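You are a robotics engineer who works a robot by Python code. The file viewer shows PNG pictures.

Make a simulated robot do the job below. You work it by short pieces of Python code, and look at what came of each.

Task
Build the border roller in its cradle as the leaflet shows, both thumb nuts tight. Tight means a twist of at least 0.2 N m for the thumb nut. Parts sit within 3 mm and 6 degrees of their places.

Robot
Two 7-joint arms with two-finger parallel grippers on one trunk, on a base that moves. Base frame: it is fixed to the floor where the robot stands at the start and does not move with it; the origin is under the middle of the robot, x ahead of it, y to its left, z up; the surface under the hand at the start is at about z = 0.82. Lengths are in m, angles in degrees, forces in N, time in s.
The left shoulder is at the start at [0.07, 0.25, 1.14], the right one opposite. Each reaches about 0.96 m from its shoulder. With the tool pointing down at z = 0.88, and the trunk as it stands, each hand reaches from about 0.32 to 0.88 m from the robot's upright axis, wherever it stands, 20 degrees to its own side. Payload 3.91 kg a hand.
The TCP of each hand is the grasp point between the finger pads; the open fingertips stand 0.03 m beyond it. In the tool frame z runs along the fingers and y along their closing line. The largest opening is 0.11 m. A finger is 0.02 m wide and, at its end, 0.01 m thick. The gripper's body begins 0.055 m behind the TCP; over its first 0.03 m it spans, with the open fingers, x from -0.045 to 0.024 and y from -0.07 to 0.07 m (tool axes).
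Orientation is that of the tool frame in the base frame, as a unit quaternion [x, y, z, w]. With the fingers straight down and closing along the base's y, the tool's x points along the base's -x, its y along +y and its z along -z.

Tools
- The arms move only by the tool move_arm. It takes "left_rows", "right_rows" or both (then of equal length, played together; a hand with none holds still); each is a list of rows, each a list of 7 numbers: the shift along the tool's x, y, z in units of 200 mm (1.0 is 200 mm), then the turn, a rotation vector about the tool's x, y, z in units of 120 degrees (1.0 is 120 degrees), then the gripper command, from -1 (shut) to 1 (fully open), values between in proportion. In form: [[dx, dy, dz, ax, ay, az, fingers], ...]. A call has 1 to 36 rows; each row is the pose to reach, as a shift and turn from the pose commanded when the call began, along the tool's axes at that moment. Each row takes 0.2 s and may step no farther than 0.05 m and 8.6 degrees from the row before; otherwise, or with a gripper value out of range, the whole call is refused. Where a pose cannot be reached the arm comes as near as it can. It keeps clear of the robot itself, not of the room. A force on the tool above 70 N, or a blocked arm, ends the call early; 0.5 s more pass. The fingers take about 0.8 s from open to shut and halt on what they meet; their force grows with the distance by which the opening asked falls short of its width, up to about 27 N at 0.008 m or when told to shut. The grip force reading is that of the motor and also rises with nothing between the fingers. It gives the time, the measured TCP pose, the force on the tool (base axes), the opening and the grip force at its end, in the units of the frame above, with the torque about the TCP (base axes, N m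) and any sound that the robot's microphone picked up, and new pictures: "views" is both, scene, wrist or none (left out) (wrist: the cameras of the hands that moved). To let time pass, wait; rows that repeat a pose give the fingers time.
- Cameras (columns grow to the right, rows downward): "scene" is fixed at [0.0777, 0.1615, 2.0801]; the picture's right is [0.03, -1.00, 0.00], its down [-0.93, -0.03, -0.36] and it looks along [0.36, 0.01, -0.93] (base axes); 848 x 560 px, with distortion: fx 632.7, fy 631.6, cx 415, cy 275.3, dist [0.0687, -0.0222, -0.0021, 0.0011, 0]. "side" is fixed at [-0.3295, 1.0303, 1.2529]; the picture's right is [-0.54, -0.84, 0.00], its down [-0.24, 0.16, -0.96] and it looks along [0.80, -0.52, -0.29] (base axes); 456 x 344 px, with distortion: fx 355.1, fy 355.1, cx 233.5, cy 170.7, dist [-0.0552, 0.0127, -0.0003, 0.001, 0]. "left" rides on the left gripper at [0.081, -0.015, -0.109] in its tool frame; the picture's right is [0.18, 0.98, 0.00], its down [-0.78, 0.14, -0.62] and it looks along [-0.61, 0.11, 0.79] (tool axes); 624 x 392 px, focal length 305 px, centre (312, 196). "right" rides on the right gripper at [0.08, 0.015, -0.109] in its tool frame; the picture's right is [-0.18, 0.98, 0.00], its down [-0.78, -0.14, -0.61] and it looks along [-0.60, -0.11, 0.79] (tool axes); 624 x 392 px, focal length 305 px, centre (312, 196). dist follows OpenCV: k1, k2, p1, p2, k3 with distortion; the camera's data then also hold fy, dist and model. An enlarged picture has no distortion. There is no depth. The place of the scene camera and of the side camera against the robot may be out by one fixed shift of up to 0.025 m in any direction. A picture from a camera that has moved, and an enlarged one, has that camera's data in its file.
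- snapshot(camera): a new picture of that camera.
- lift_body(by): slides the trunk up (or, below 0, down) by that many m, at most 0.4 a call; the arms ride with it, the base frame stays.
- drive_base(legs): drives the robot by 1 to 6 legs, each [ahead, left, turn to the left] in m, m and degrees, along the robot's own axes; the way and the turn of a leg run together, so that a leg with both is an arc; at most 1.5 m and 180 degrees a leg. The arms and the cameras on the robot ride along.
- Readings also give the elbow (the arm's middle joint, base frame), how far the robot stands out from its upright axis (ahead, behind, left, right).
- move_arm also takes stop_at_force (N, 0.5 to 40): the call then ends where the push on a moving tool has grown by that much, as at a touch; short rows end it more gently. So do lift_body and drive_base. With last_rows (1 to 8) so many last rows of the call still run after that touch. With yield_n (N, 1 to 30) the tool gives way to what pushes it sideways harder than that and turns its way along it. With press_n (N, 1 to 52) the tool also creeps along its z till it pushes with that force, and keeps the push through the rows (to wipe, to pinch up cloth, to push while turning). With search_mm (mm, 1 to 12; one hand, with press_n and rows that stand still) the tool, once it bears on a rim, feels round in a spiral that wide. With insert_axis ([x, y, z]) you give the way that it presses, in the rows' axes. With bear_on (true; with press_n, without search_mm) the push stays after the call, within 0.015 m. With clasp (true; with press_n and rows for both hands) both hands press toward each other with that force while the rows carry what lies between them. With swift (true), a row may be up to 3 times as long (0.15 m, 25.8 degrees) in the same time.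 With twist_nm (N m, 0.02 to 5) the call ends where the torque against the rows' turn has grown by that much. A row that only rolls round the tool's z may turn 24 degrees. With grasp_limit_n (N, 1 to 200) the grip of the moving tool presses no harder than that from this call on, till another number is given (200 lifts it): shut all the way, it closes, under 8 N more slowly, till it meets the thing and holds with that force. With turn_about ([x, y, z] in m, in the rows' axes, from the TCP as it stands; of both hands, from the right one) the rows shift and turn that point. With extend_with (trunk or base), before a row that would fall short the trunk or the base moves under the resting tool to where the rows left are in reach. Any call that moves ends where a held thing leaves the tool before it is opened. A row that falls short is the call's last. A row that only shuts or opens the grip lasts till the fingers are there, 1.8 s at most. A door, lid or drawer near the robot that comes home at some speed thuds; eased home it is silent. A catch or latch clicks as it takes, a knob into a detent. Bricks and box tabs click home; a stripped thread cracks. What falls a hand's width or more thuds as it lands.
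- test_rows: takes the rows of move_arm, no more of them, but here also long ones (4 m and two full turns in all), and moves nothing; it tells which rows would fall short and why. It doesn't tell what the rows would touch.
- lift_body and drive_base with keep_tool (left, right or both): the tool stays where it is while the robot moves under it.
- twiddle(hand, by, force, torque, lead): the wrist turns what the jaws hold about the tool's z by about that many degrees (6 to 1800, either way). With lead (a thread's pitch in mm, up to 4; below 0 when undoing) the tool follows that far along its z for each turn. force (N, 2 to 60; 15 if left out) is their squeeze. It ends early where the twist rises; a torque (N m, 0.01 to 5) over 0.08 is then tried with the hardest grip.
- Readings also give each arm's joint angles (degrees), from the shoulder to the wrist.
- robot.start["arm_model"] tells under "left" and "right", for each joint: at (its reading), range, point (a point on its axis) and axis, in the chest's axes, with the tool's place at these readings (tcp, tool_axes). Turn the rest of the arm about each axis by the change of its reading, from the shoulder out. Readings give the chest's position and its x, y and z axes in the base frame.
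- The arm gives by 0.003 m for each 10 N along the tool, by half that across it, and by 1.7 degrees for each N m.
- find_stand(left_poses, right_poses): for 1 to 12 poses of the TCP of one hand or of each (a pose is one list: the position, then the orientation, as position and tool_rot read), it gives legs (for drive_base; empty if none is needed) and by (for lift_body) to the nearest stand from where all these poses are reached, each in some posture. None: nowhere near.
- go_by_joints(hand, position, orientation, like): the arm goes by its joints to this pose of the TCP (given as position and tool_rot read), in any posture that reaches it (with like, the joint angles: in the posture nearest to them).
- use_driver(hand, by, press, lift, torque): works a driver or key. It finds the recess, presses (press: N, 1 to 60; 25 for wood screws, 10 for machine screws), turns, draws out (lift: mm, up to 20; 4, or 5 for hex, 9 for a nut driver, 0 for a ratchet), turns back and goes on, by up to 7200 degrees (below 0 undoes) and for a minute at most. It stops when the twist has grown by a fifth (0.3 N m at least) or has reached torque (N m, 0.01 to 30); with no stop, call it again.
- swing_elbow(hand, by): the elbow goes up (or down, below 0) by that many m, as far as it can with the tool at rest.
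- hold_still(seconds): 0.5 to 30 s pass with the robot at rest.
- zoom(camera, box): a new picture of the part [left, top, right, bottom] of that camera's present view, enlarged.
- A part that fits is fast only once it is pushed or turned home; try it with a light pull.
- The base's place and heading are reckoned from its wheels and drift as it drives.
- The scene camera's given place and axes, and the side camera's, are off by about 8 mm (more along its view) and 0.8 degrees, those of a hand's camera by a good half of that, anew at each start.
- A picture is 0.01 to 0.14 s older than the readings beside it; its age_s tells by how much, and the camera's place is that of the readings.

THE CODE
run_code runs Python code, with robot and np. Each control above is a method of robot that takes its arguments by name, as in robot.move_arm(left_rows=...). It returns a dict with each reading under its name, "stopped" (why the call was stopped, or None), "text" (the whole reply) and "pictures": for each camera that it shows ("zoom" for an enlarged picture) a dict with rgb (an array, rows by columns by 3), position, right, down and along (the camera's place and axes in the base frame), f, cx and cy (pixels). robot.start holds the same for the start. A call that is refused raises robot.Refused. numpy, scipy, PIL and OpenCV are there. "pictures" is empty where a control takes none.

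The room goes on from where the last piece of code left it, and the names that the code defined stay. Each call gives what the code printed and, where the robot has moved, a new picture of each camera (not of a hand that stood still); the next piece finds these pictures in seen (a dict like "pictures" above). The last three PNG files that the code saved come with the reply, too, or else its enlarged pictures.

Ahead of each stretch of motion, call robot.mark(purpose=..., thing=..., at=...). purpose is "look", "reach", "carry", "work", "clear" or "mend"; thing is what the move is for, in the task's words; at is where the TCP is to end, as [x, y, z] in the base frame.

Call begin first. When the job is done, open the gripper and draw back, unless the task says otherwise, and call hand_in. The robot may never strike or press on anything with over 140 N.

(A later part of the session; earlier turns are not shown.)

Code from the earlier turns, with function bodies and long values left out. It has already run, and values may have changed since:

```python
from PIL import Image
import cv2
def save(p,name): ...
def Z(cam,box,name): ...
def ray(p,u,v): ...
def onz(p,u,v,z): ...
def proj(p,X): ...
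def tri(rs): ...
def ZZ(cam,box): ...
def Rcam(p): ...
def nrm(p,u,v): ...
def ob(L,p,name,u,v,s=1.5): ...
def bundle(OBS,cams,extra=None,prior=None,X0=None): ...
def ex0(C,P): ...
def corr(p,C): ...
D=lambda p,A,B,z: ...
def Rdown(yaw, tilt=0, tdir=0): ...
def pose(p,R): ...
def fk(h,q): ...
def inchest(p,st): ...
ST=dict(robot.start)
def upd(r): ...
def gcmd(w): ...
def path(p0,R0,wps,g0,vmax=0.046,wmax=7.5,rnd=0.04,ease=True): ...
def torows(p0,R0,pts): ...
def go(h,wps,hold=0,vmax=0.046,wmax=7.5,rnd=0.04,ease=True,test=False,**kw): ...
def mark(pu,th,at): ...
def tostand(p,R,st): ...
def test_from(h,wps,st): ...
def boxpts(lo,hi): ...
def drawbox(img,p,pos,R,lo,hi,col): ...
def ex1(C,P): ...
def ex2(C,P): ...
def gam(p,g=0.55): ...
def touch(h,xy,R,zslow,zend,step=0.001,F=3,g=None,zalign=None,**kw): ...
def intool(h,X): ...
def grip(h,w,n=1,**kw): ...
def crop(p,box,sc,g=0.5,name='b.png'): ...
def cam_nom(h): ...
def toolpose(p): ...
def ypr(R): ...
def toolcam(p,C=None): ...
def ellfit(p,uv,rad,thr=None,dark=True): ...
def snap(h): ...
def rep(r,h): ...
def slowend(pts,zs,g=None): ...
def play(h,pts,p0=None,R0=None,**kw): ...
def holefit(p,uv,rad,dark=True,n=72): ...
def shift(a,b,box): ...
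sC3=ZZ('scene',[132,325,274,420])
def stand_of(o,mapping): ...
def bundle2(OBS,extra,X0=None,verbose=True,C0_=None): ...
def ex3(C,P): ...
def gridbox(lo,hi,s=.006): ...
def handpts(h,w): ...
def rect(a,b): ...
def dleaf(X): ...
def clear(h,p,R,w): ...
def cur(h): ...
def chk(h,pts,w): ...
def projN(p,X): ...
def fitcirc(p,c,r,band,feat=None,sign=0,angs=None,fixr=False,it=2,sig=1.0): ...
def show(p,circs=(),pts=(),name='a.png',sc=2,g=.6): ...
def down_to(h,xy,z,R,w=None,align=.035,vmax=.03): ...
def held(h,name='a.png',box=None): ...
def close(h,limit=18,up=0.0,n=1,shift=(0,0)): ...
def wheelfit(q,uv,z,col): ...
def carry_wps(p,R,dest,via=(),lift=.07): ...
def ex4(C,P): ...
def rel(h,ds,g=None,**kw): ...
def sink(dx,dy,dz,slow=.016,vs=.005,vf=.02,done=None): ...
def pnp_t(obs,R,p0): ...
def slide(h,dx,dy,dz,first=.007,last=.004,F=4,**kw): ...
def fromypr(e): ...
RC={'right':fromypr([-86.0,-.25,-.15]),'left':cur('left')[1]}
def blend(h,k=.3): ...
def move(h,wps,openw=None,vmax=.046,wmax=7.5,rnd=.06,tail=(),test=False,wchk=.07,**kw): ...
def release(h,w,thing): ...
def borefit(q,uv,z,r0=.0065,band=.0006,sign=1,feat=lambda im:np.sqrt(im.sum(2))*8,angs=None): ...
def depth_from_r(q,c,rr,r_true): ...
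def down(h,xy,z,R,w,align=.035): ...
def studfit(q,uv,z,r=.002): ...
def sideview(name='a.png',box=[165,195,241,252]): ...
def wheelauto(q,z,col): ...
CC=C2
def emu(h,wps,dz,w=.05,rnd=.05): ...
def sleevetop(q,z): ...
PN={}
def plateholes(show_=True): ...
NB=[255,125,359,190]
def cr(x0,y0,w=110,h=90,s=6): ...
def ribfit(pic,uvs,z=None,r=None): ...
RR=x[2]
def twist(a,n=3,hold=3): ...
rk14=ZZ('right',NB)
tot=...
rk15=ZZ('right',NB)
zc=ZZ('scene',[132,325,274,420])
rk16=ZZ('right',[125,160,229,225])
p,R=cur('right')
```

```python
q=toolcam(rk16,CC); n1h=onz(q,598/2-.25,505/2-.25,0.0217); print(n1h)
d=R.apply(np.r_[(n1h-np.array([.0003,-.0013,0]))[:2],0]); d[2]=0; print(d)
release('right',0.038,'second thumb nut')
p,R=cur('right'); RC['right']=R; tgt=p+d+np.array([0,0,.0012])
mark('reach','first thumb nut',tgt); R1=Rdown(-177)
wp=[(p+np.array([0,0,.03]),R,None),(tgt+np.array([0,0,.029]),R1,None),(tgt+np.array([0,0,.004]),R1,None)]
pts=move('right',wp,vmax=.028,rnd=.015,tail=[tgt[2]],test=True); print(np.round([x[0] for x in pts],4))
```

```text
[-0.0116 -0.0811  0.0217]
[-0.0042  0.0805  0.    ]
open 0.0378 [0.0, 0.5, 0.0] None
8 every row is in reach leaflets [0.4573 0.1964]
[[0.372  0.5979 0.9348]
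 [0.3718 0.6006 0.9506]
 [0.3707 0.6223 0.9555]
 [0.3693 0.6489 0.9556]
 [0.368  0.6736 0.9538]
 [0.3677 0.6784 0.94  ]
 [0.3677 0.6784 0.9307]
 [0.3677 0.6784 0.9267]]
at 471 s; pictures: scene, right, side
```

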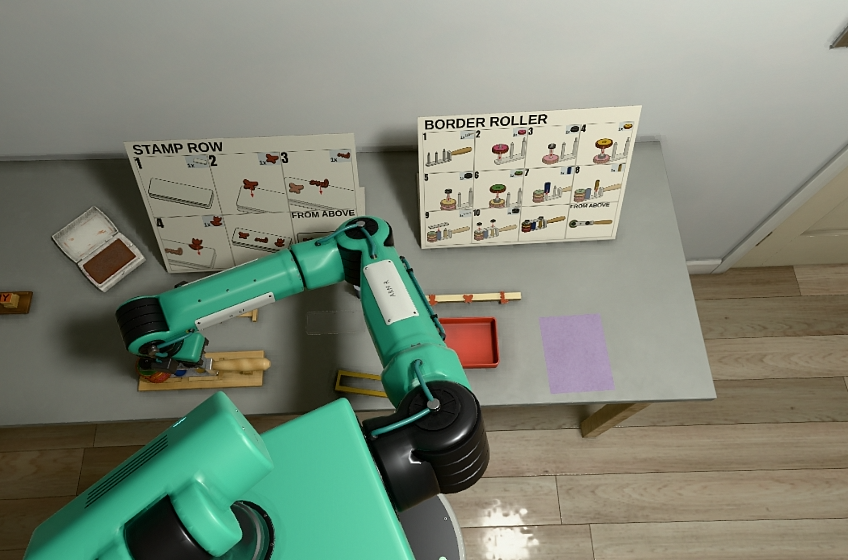

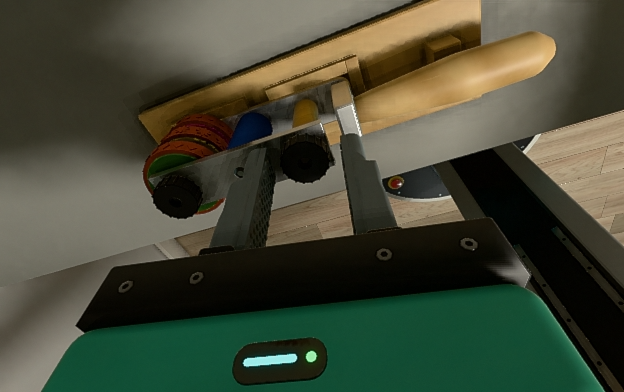

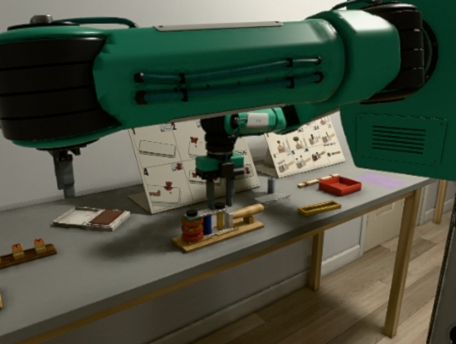

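```python
r=move('right',wp,vmax=.028,rnd=.015,tail=[tgt[2]+.0005])
rk17=ZZ('right',NB); show(toolcam(rk17,CC),name='a.png',g=.45); sv=sideview('b.png')
```

```text
8 every row is in reach leaflets [0.4573 0.1967]
right t 472.9 p [0.3665 0.6757 0.9273] ypr [-176.93   -0.01   -0.36] | read [0.3658, 0.6747, 0.9281] F [0.7, 1.1, -0.3] M [0.0, -0.05, -0.02] w 0.0378 g 0.0
   q [66.9, -3.8, -85.1, 86.4, -113.6, 94.7, 111.1] elbow [0.4966, 0.3291, 1.1016] chest [0.0179, 0.3248, 1.2536]
    ["right joints allow a turn about the tool's z of: [80.0, -280.0]"]
at 473 s; pictures: scene, right, side, a.png, b.png
```

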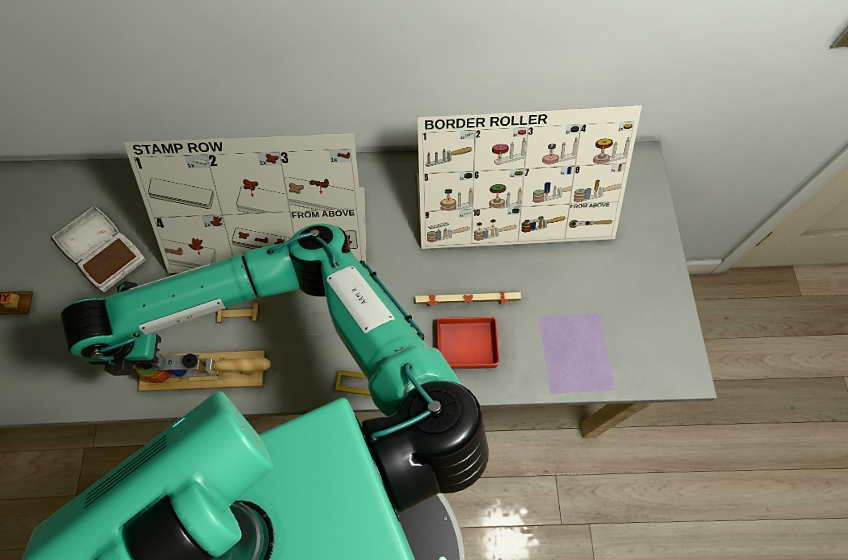

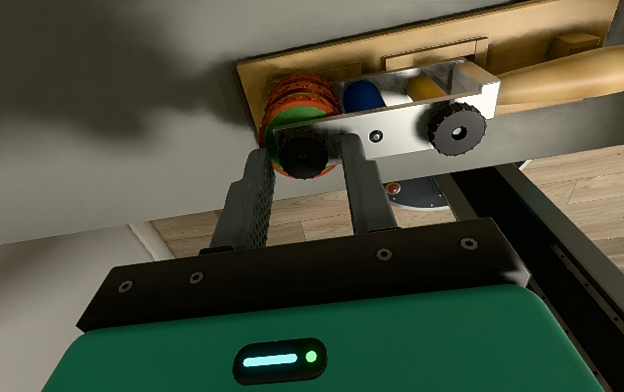

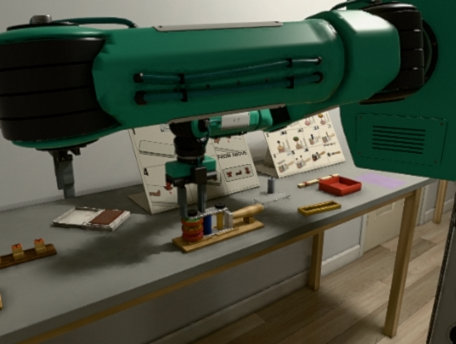

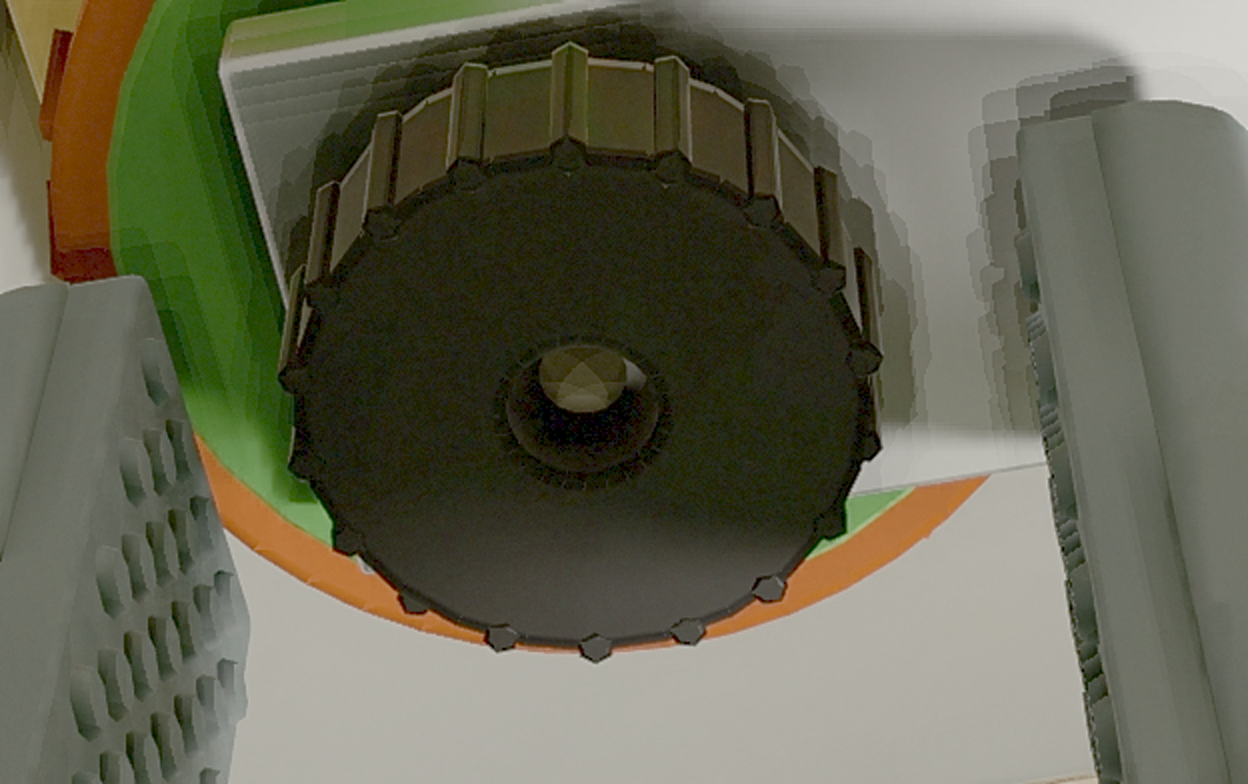

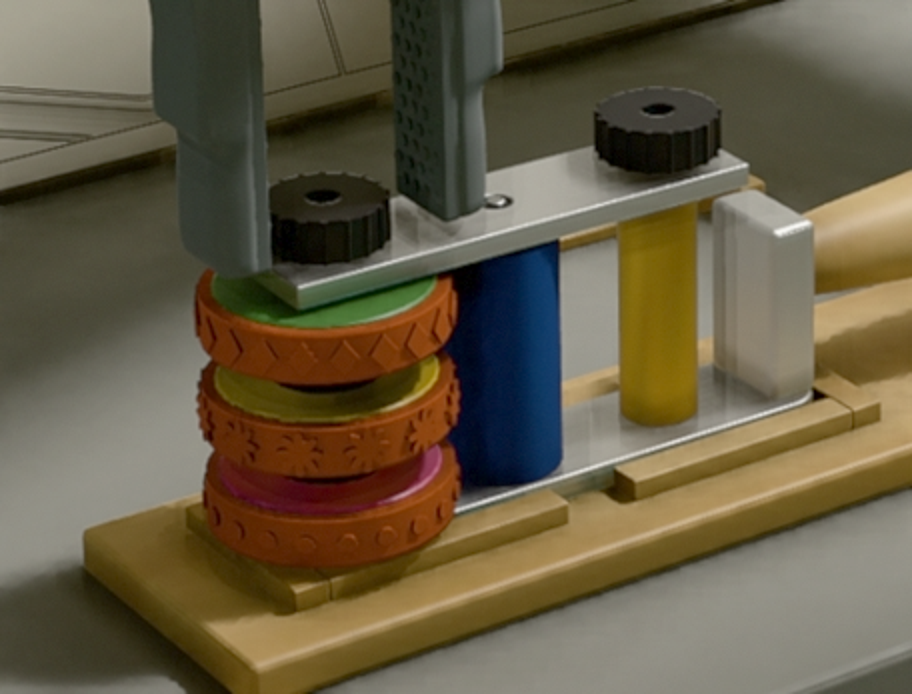

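```python
now=[(568,158),(670,170),(762,213),(827,278),(862,357),(864,442),(830,522),(768,589),(688,632),(596,648),(502,637),(415,600),(350,540),(306,462),(297,378),(323,296),(383,224),(468,176)]
x,e,ph1=ribfit(rk17,now,r=RR); print(x,e,ph1)
dz=float(np.clip(x[2]-0.0219,0,.0025))
mark('work','first thumb nut',cur('right')[0])
r=close('right',200,up=-dz,shift=((x[0]-.0003)*.85,(x[1]+.0013)*.85))
rk18=ZZ('right',NB)
for a in (4,3,3,3):
    r=twist(a,n=3,hold=2)
    if ST['right_moment'][2]>=0.275: break
RC['right']=cur('right')[1]
rk19=ZZ('right',NB); show(toolcam(rk18,CC),name='a.png',g=.45); show(toolcam(rk19,CC),name='c.png',g=.45); sv=sideview('b.png')
zc=ZZ('scene',[132,325,274,420]); print(shift(sC3,zc,(600,300,790,380)))
```

```text
[ 0.0009 -0.0023  0.0249] 0.043992231630336165 8.414088122835292
right t 473.6 p [0.3679 0.6768 0.9243] ypr [-177.02    0.04   -0.44] | read [0.3675, 0.6765, 0.9255] F [-0.8, -1.9, -0.9] M [0.03, 0.06, 0.01] w 0.0256 g 26.9
   q [66.8, -3.8, -85.2, 85.9, -113.7, 94.4, 110.8] elbow [0.4976, 0.3288, 1.0985] chest [0.0179, 0.3247, 1.2536]
    ["right joints allow a turn about the tool's z of: [80.0, -280.0]"]
4 M [-0.11, -0.01, 0.28] F [0.06, -3.87, 0.07] yaw [179.28   0.02  -0.21] w 0.0258 None []
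[-0.19  0.21  0.89]
at 475 s; pictures: scene, right, side, a.png, c.png, b.png
```

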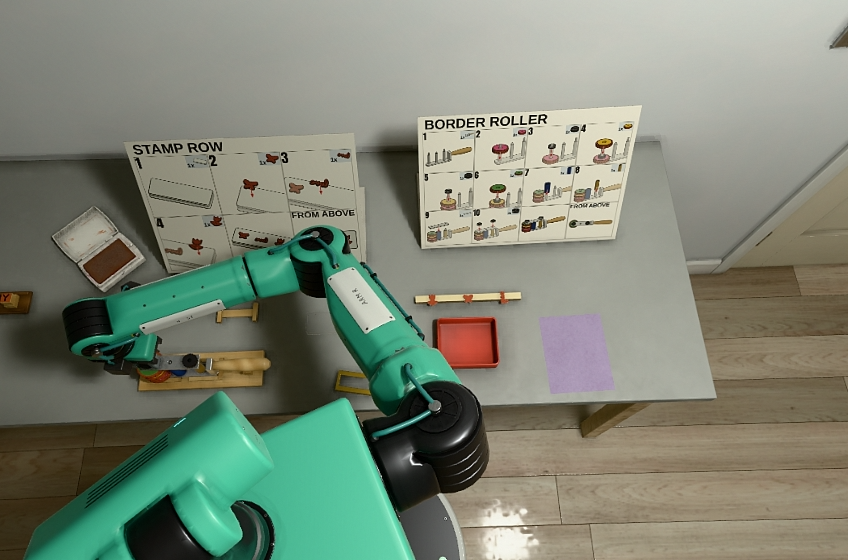

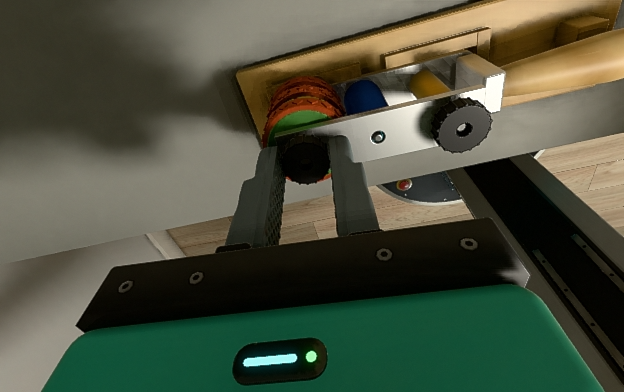

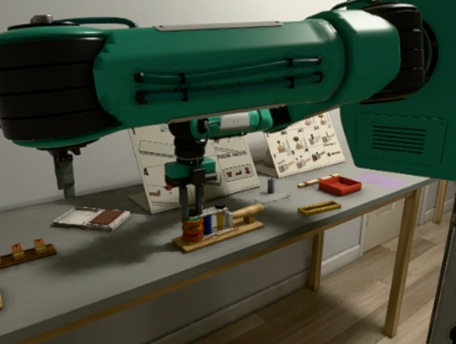

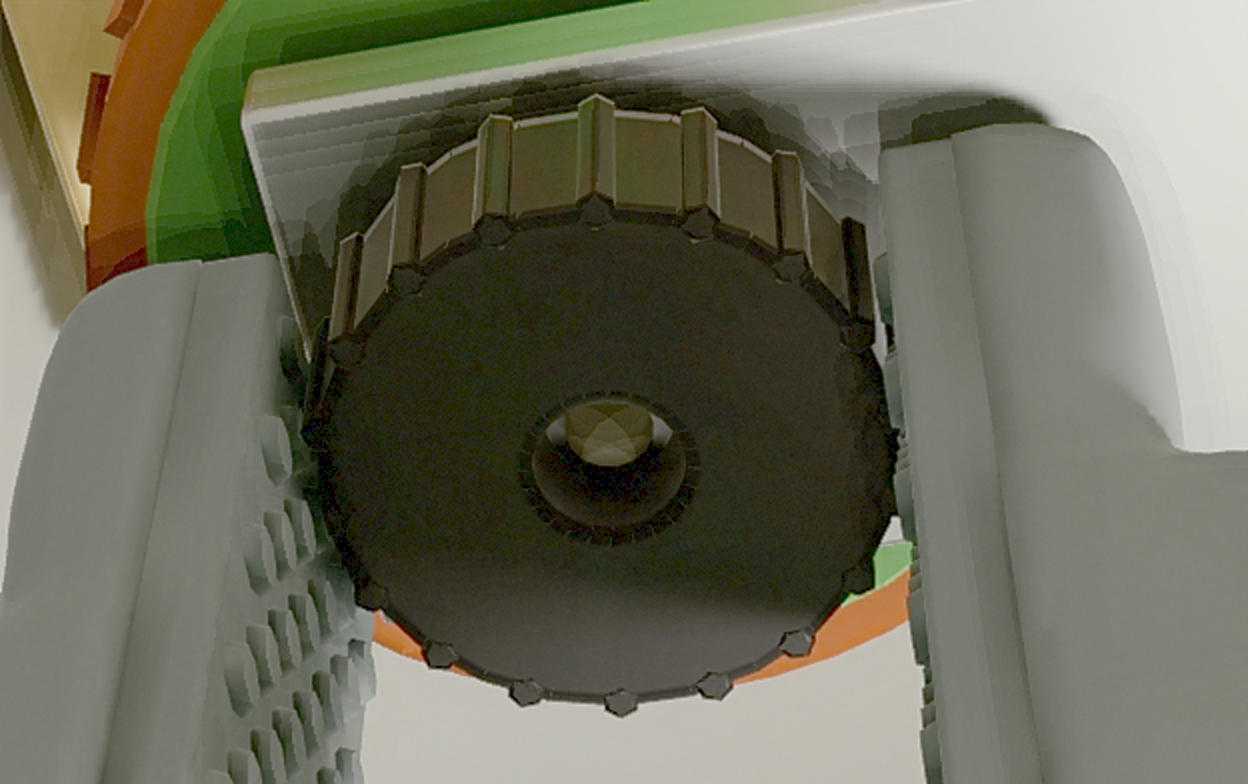

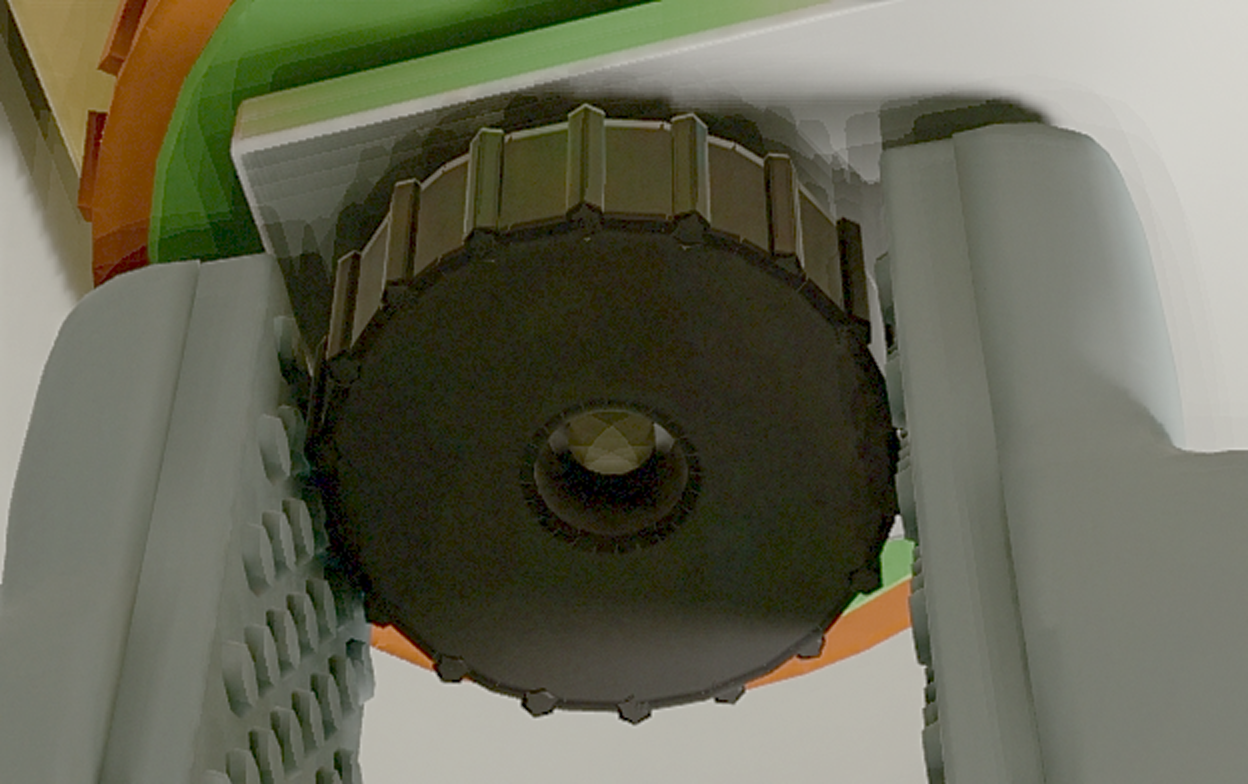

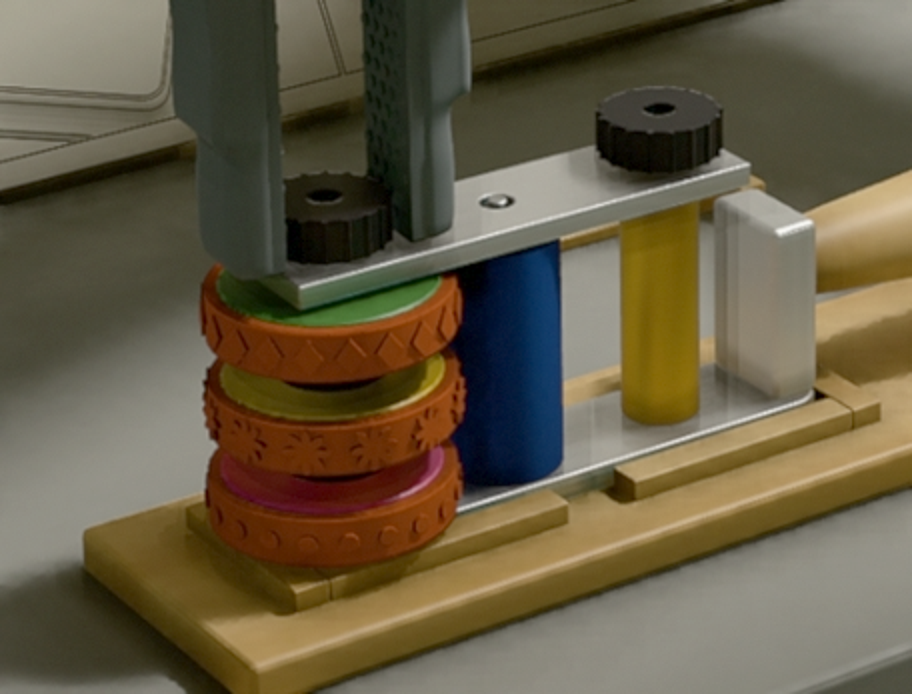

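```python
release('right',0.05,'first thumb nut')
p,R=cur('right'); RC['right']=R; end=np.array([0.44,0.52,1.07]); mark('clear','border roller',end)
r=move('right',[(p+np.array([0,0,.06]),R,None),(end,Rdown(-160),0.07)],vmax=.04,rnd=.04)
sv=sideview('a.png',[165,190,271,270]); zc=ZZ('scene',[132,325,274,420]); print(shift(sC3,zc,(600,300,790,380))); Image.fromarray(zc['rgb']).save('b.png')
zl=ZZ('scene',[412,100,650,255]); Image.fromarray(cv2.resize(zl['rgb'],None,fx=1.6,fy=1.6,interpolation=cv2.INTER_CUBIC)).save('c.png')
```

```text
open 0.0498 [0.1, -0.8, 0.7] None
9 every row is in reach leaflets [0.4117 0.2014]
right t 478.2 p [0.4403 0.5199 1.0709] ypr [-159.68   -0.38    0.38] | read [0.4403, 0.5189, 1.0718] F [-0.2, 0.2, -1.5] M [0.0, -0.03, -0.02] w 0.0696 g 0.1
   q [81.2, 20.8, -79.1, 112.7, -95.4, 100.0, 96.3] elbow [0.5791, 0.1788, 1.198] chest [0.0184, 0.3239, 1.254]
    ["right joints allow a turn about the tool's z of: [80.0, -260.0]"]
[-0.07  0.05  0.99]
at 478 s; pictures: scene, right, side, a.png, b.png, c.png
```

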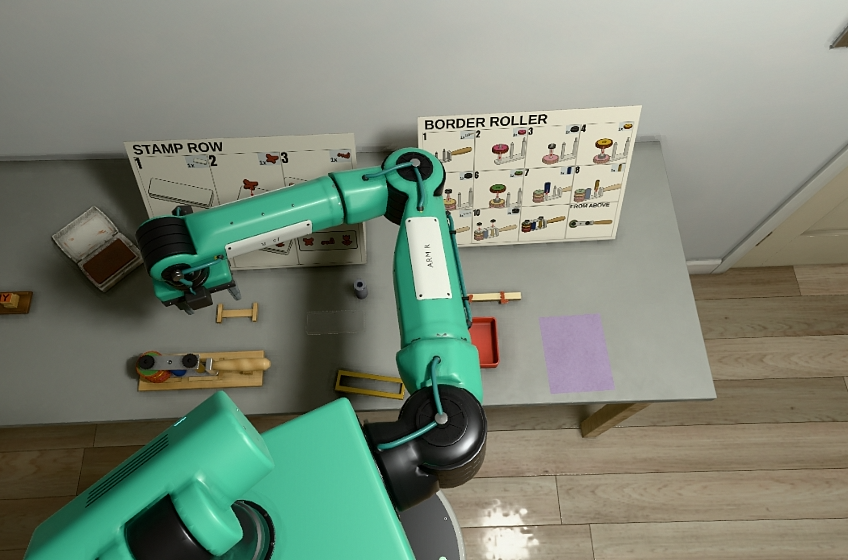

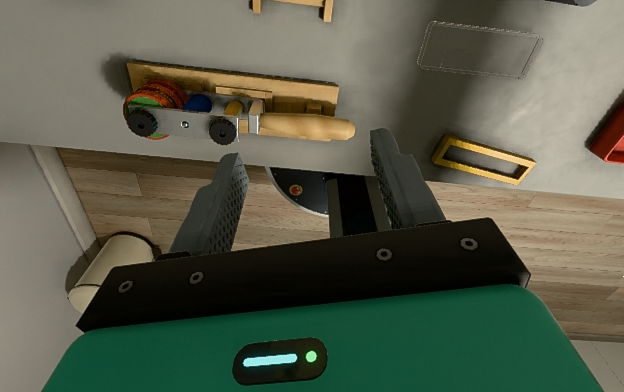

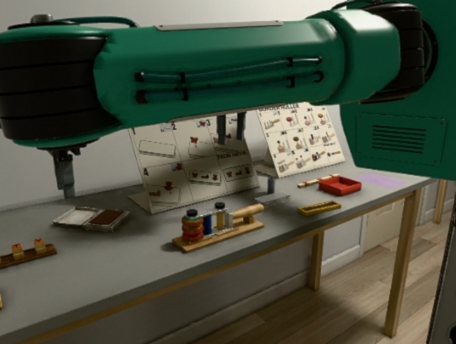

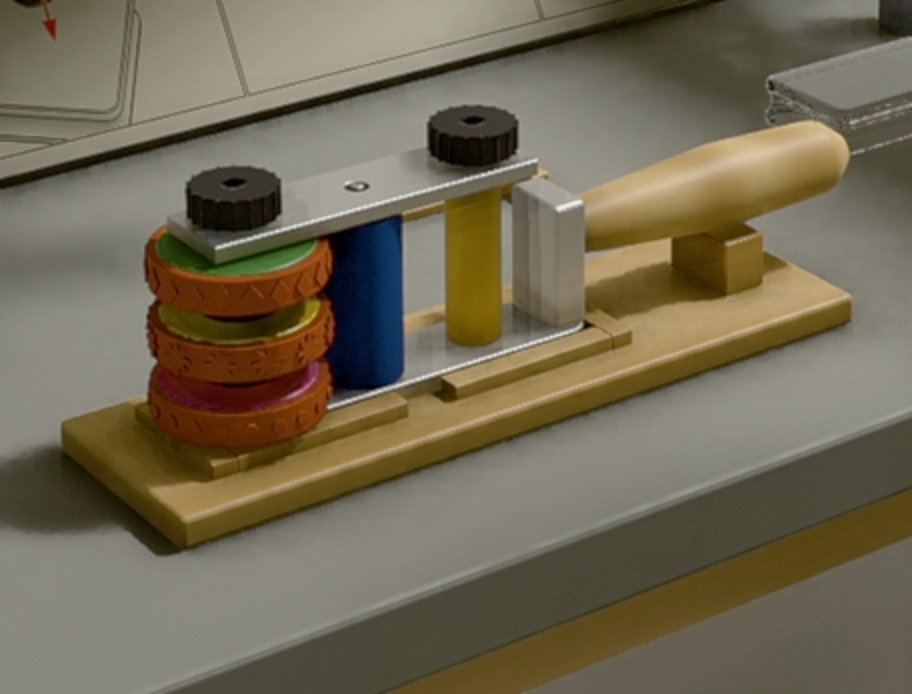

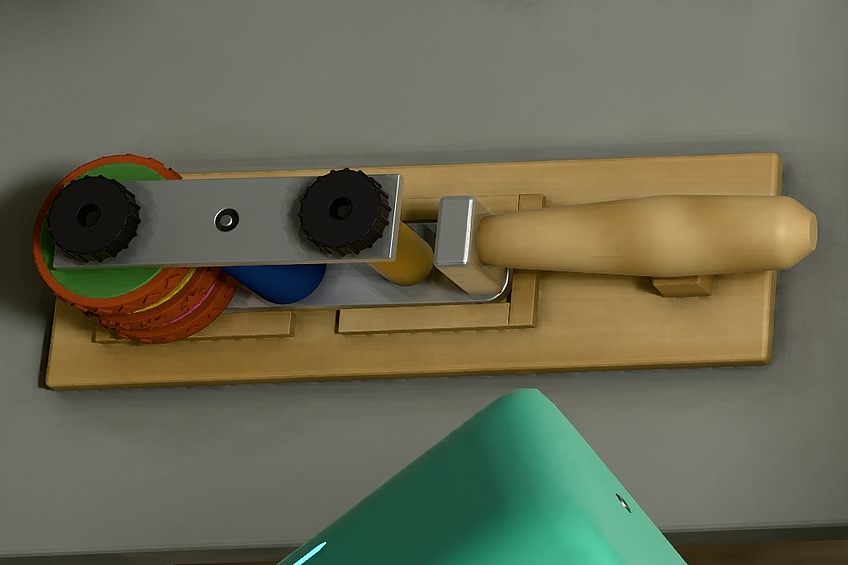

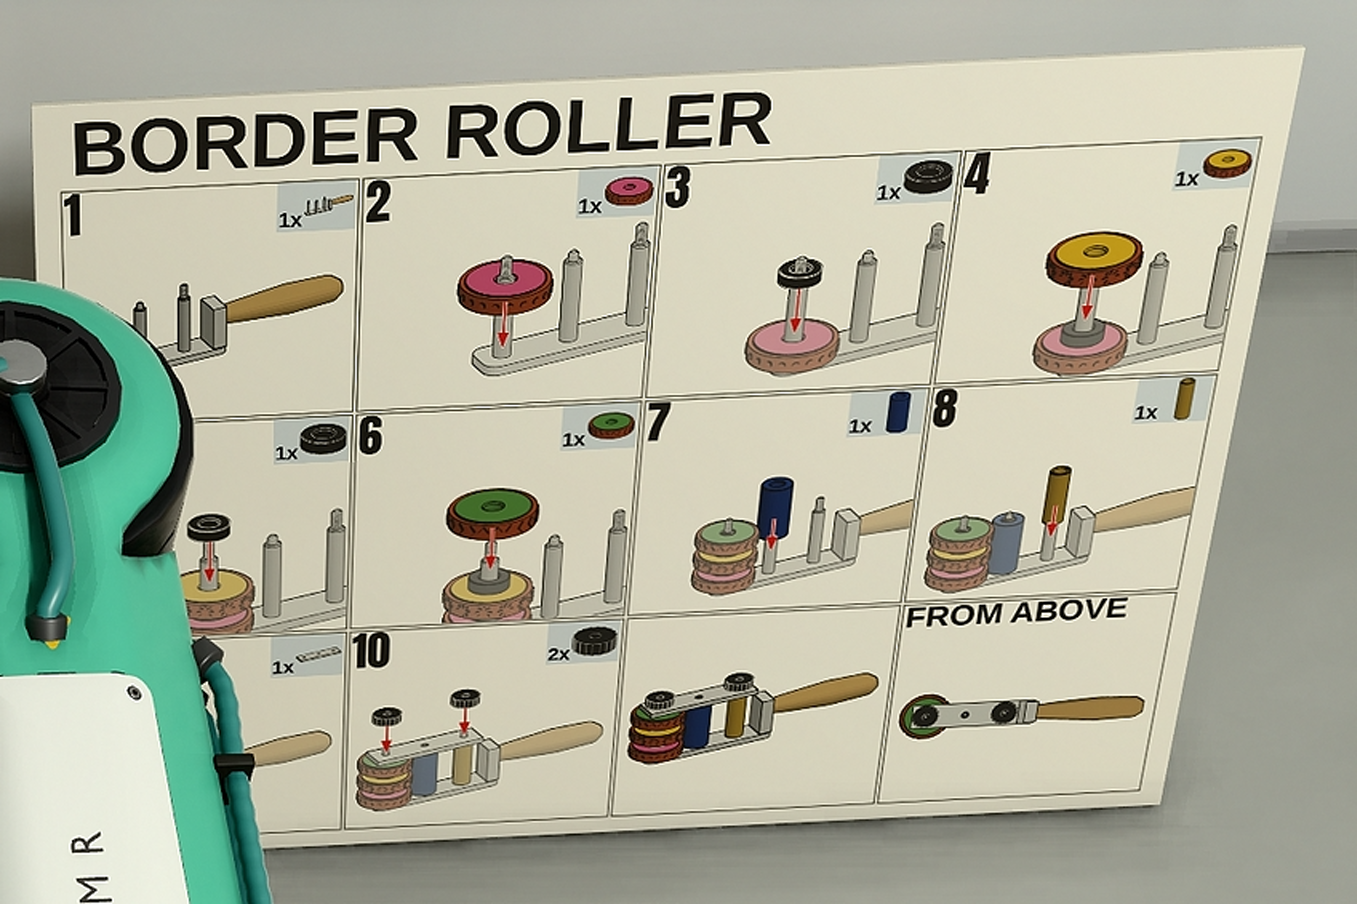

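```python
a=robot.start['pictures']; b=robot.snapshot(camera='scene')['pictures']['scene']; s2=robot.snapshot(camera='side')['pictures']['side']
Image.fromarray(np.vstack([a['scene']['rgb'][90:440],b['rgb'][90:440]])).resize((1272,1050),Image.BICUBIC).save('a.png')
Image.fromarray(np.hstack([a['side']['rgb'],s2['rgb']])).resize((1368,516),Image.BICUBIC).save('b.png')
```

```text
at 478 s; pictures: a.png, b.png
```

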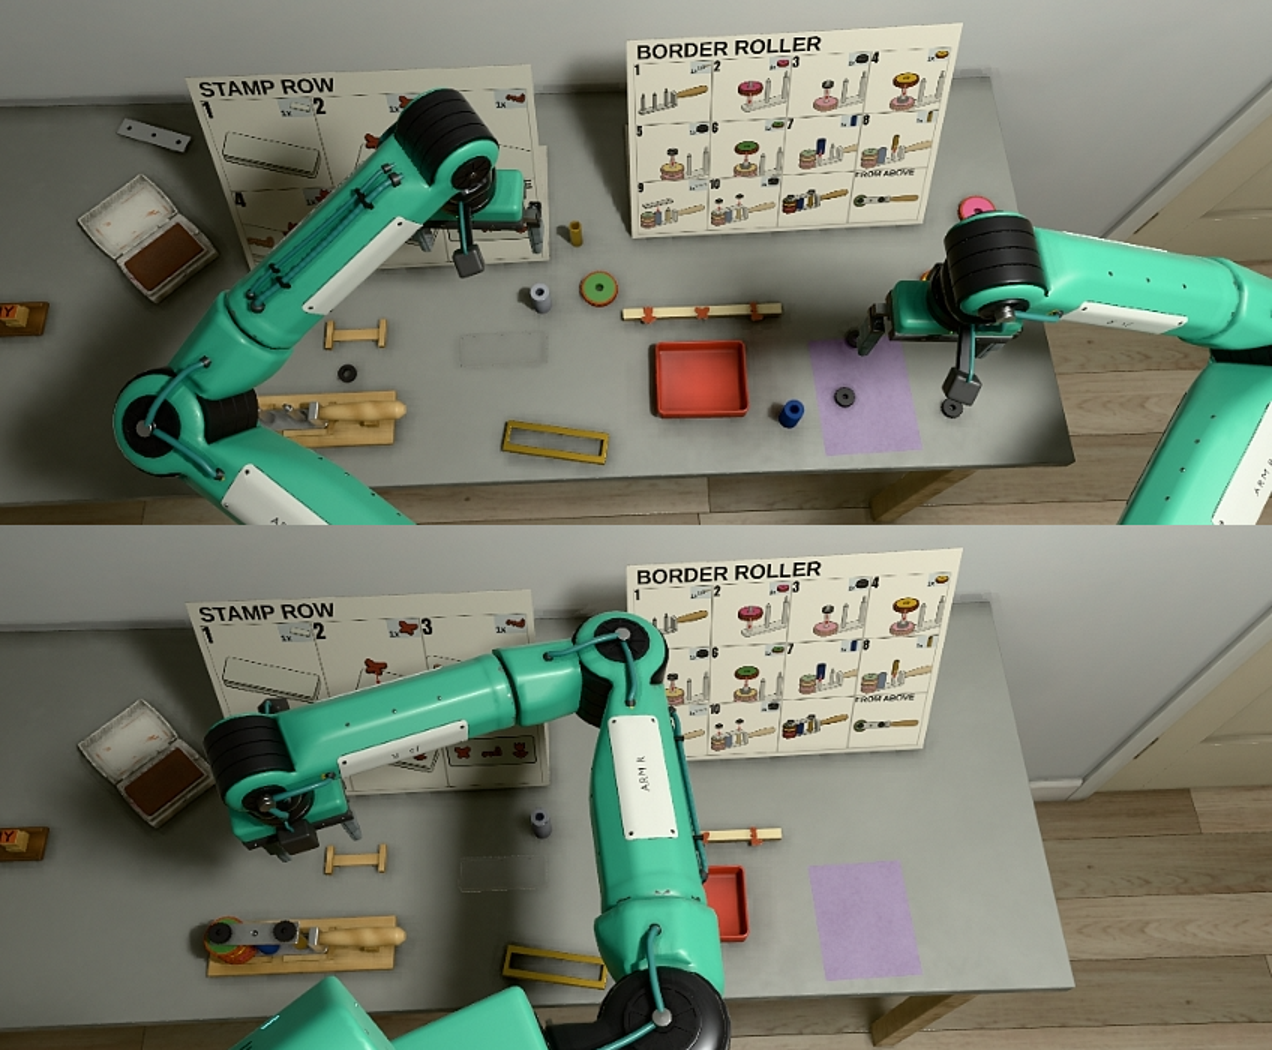

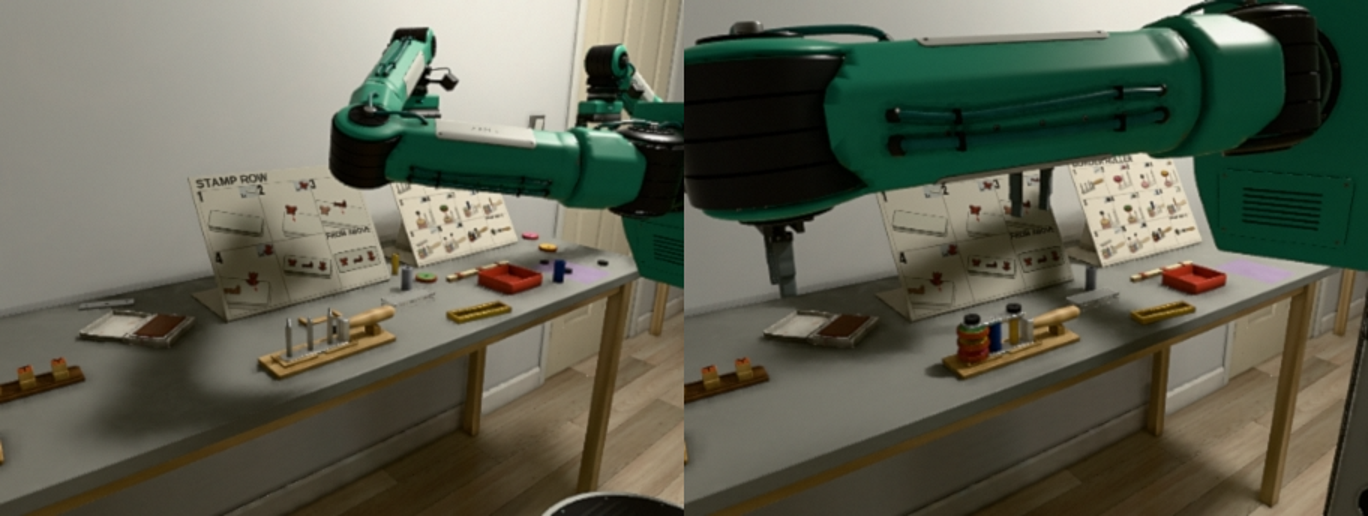

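Request:
hand_in()

```text
Handed in.
```

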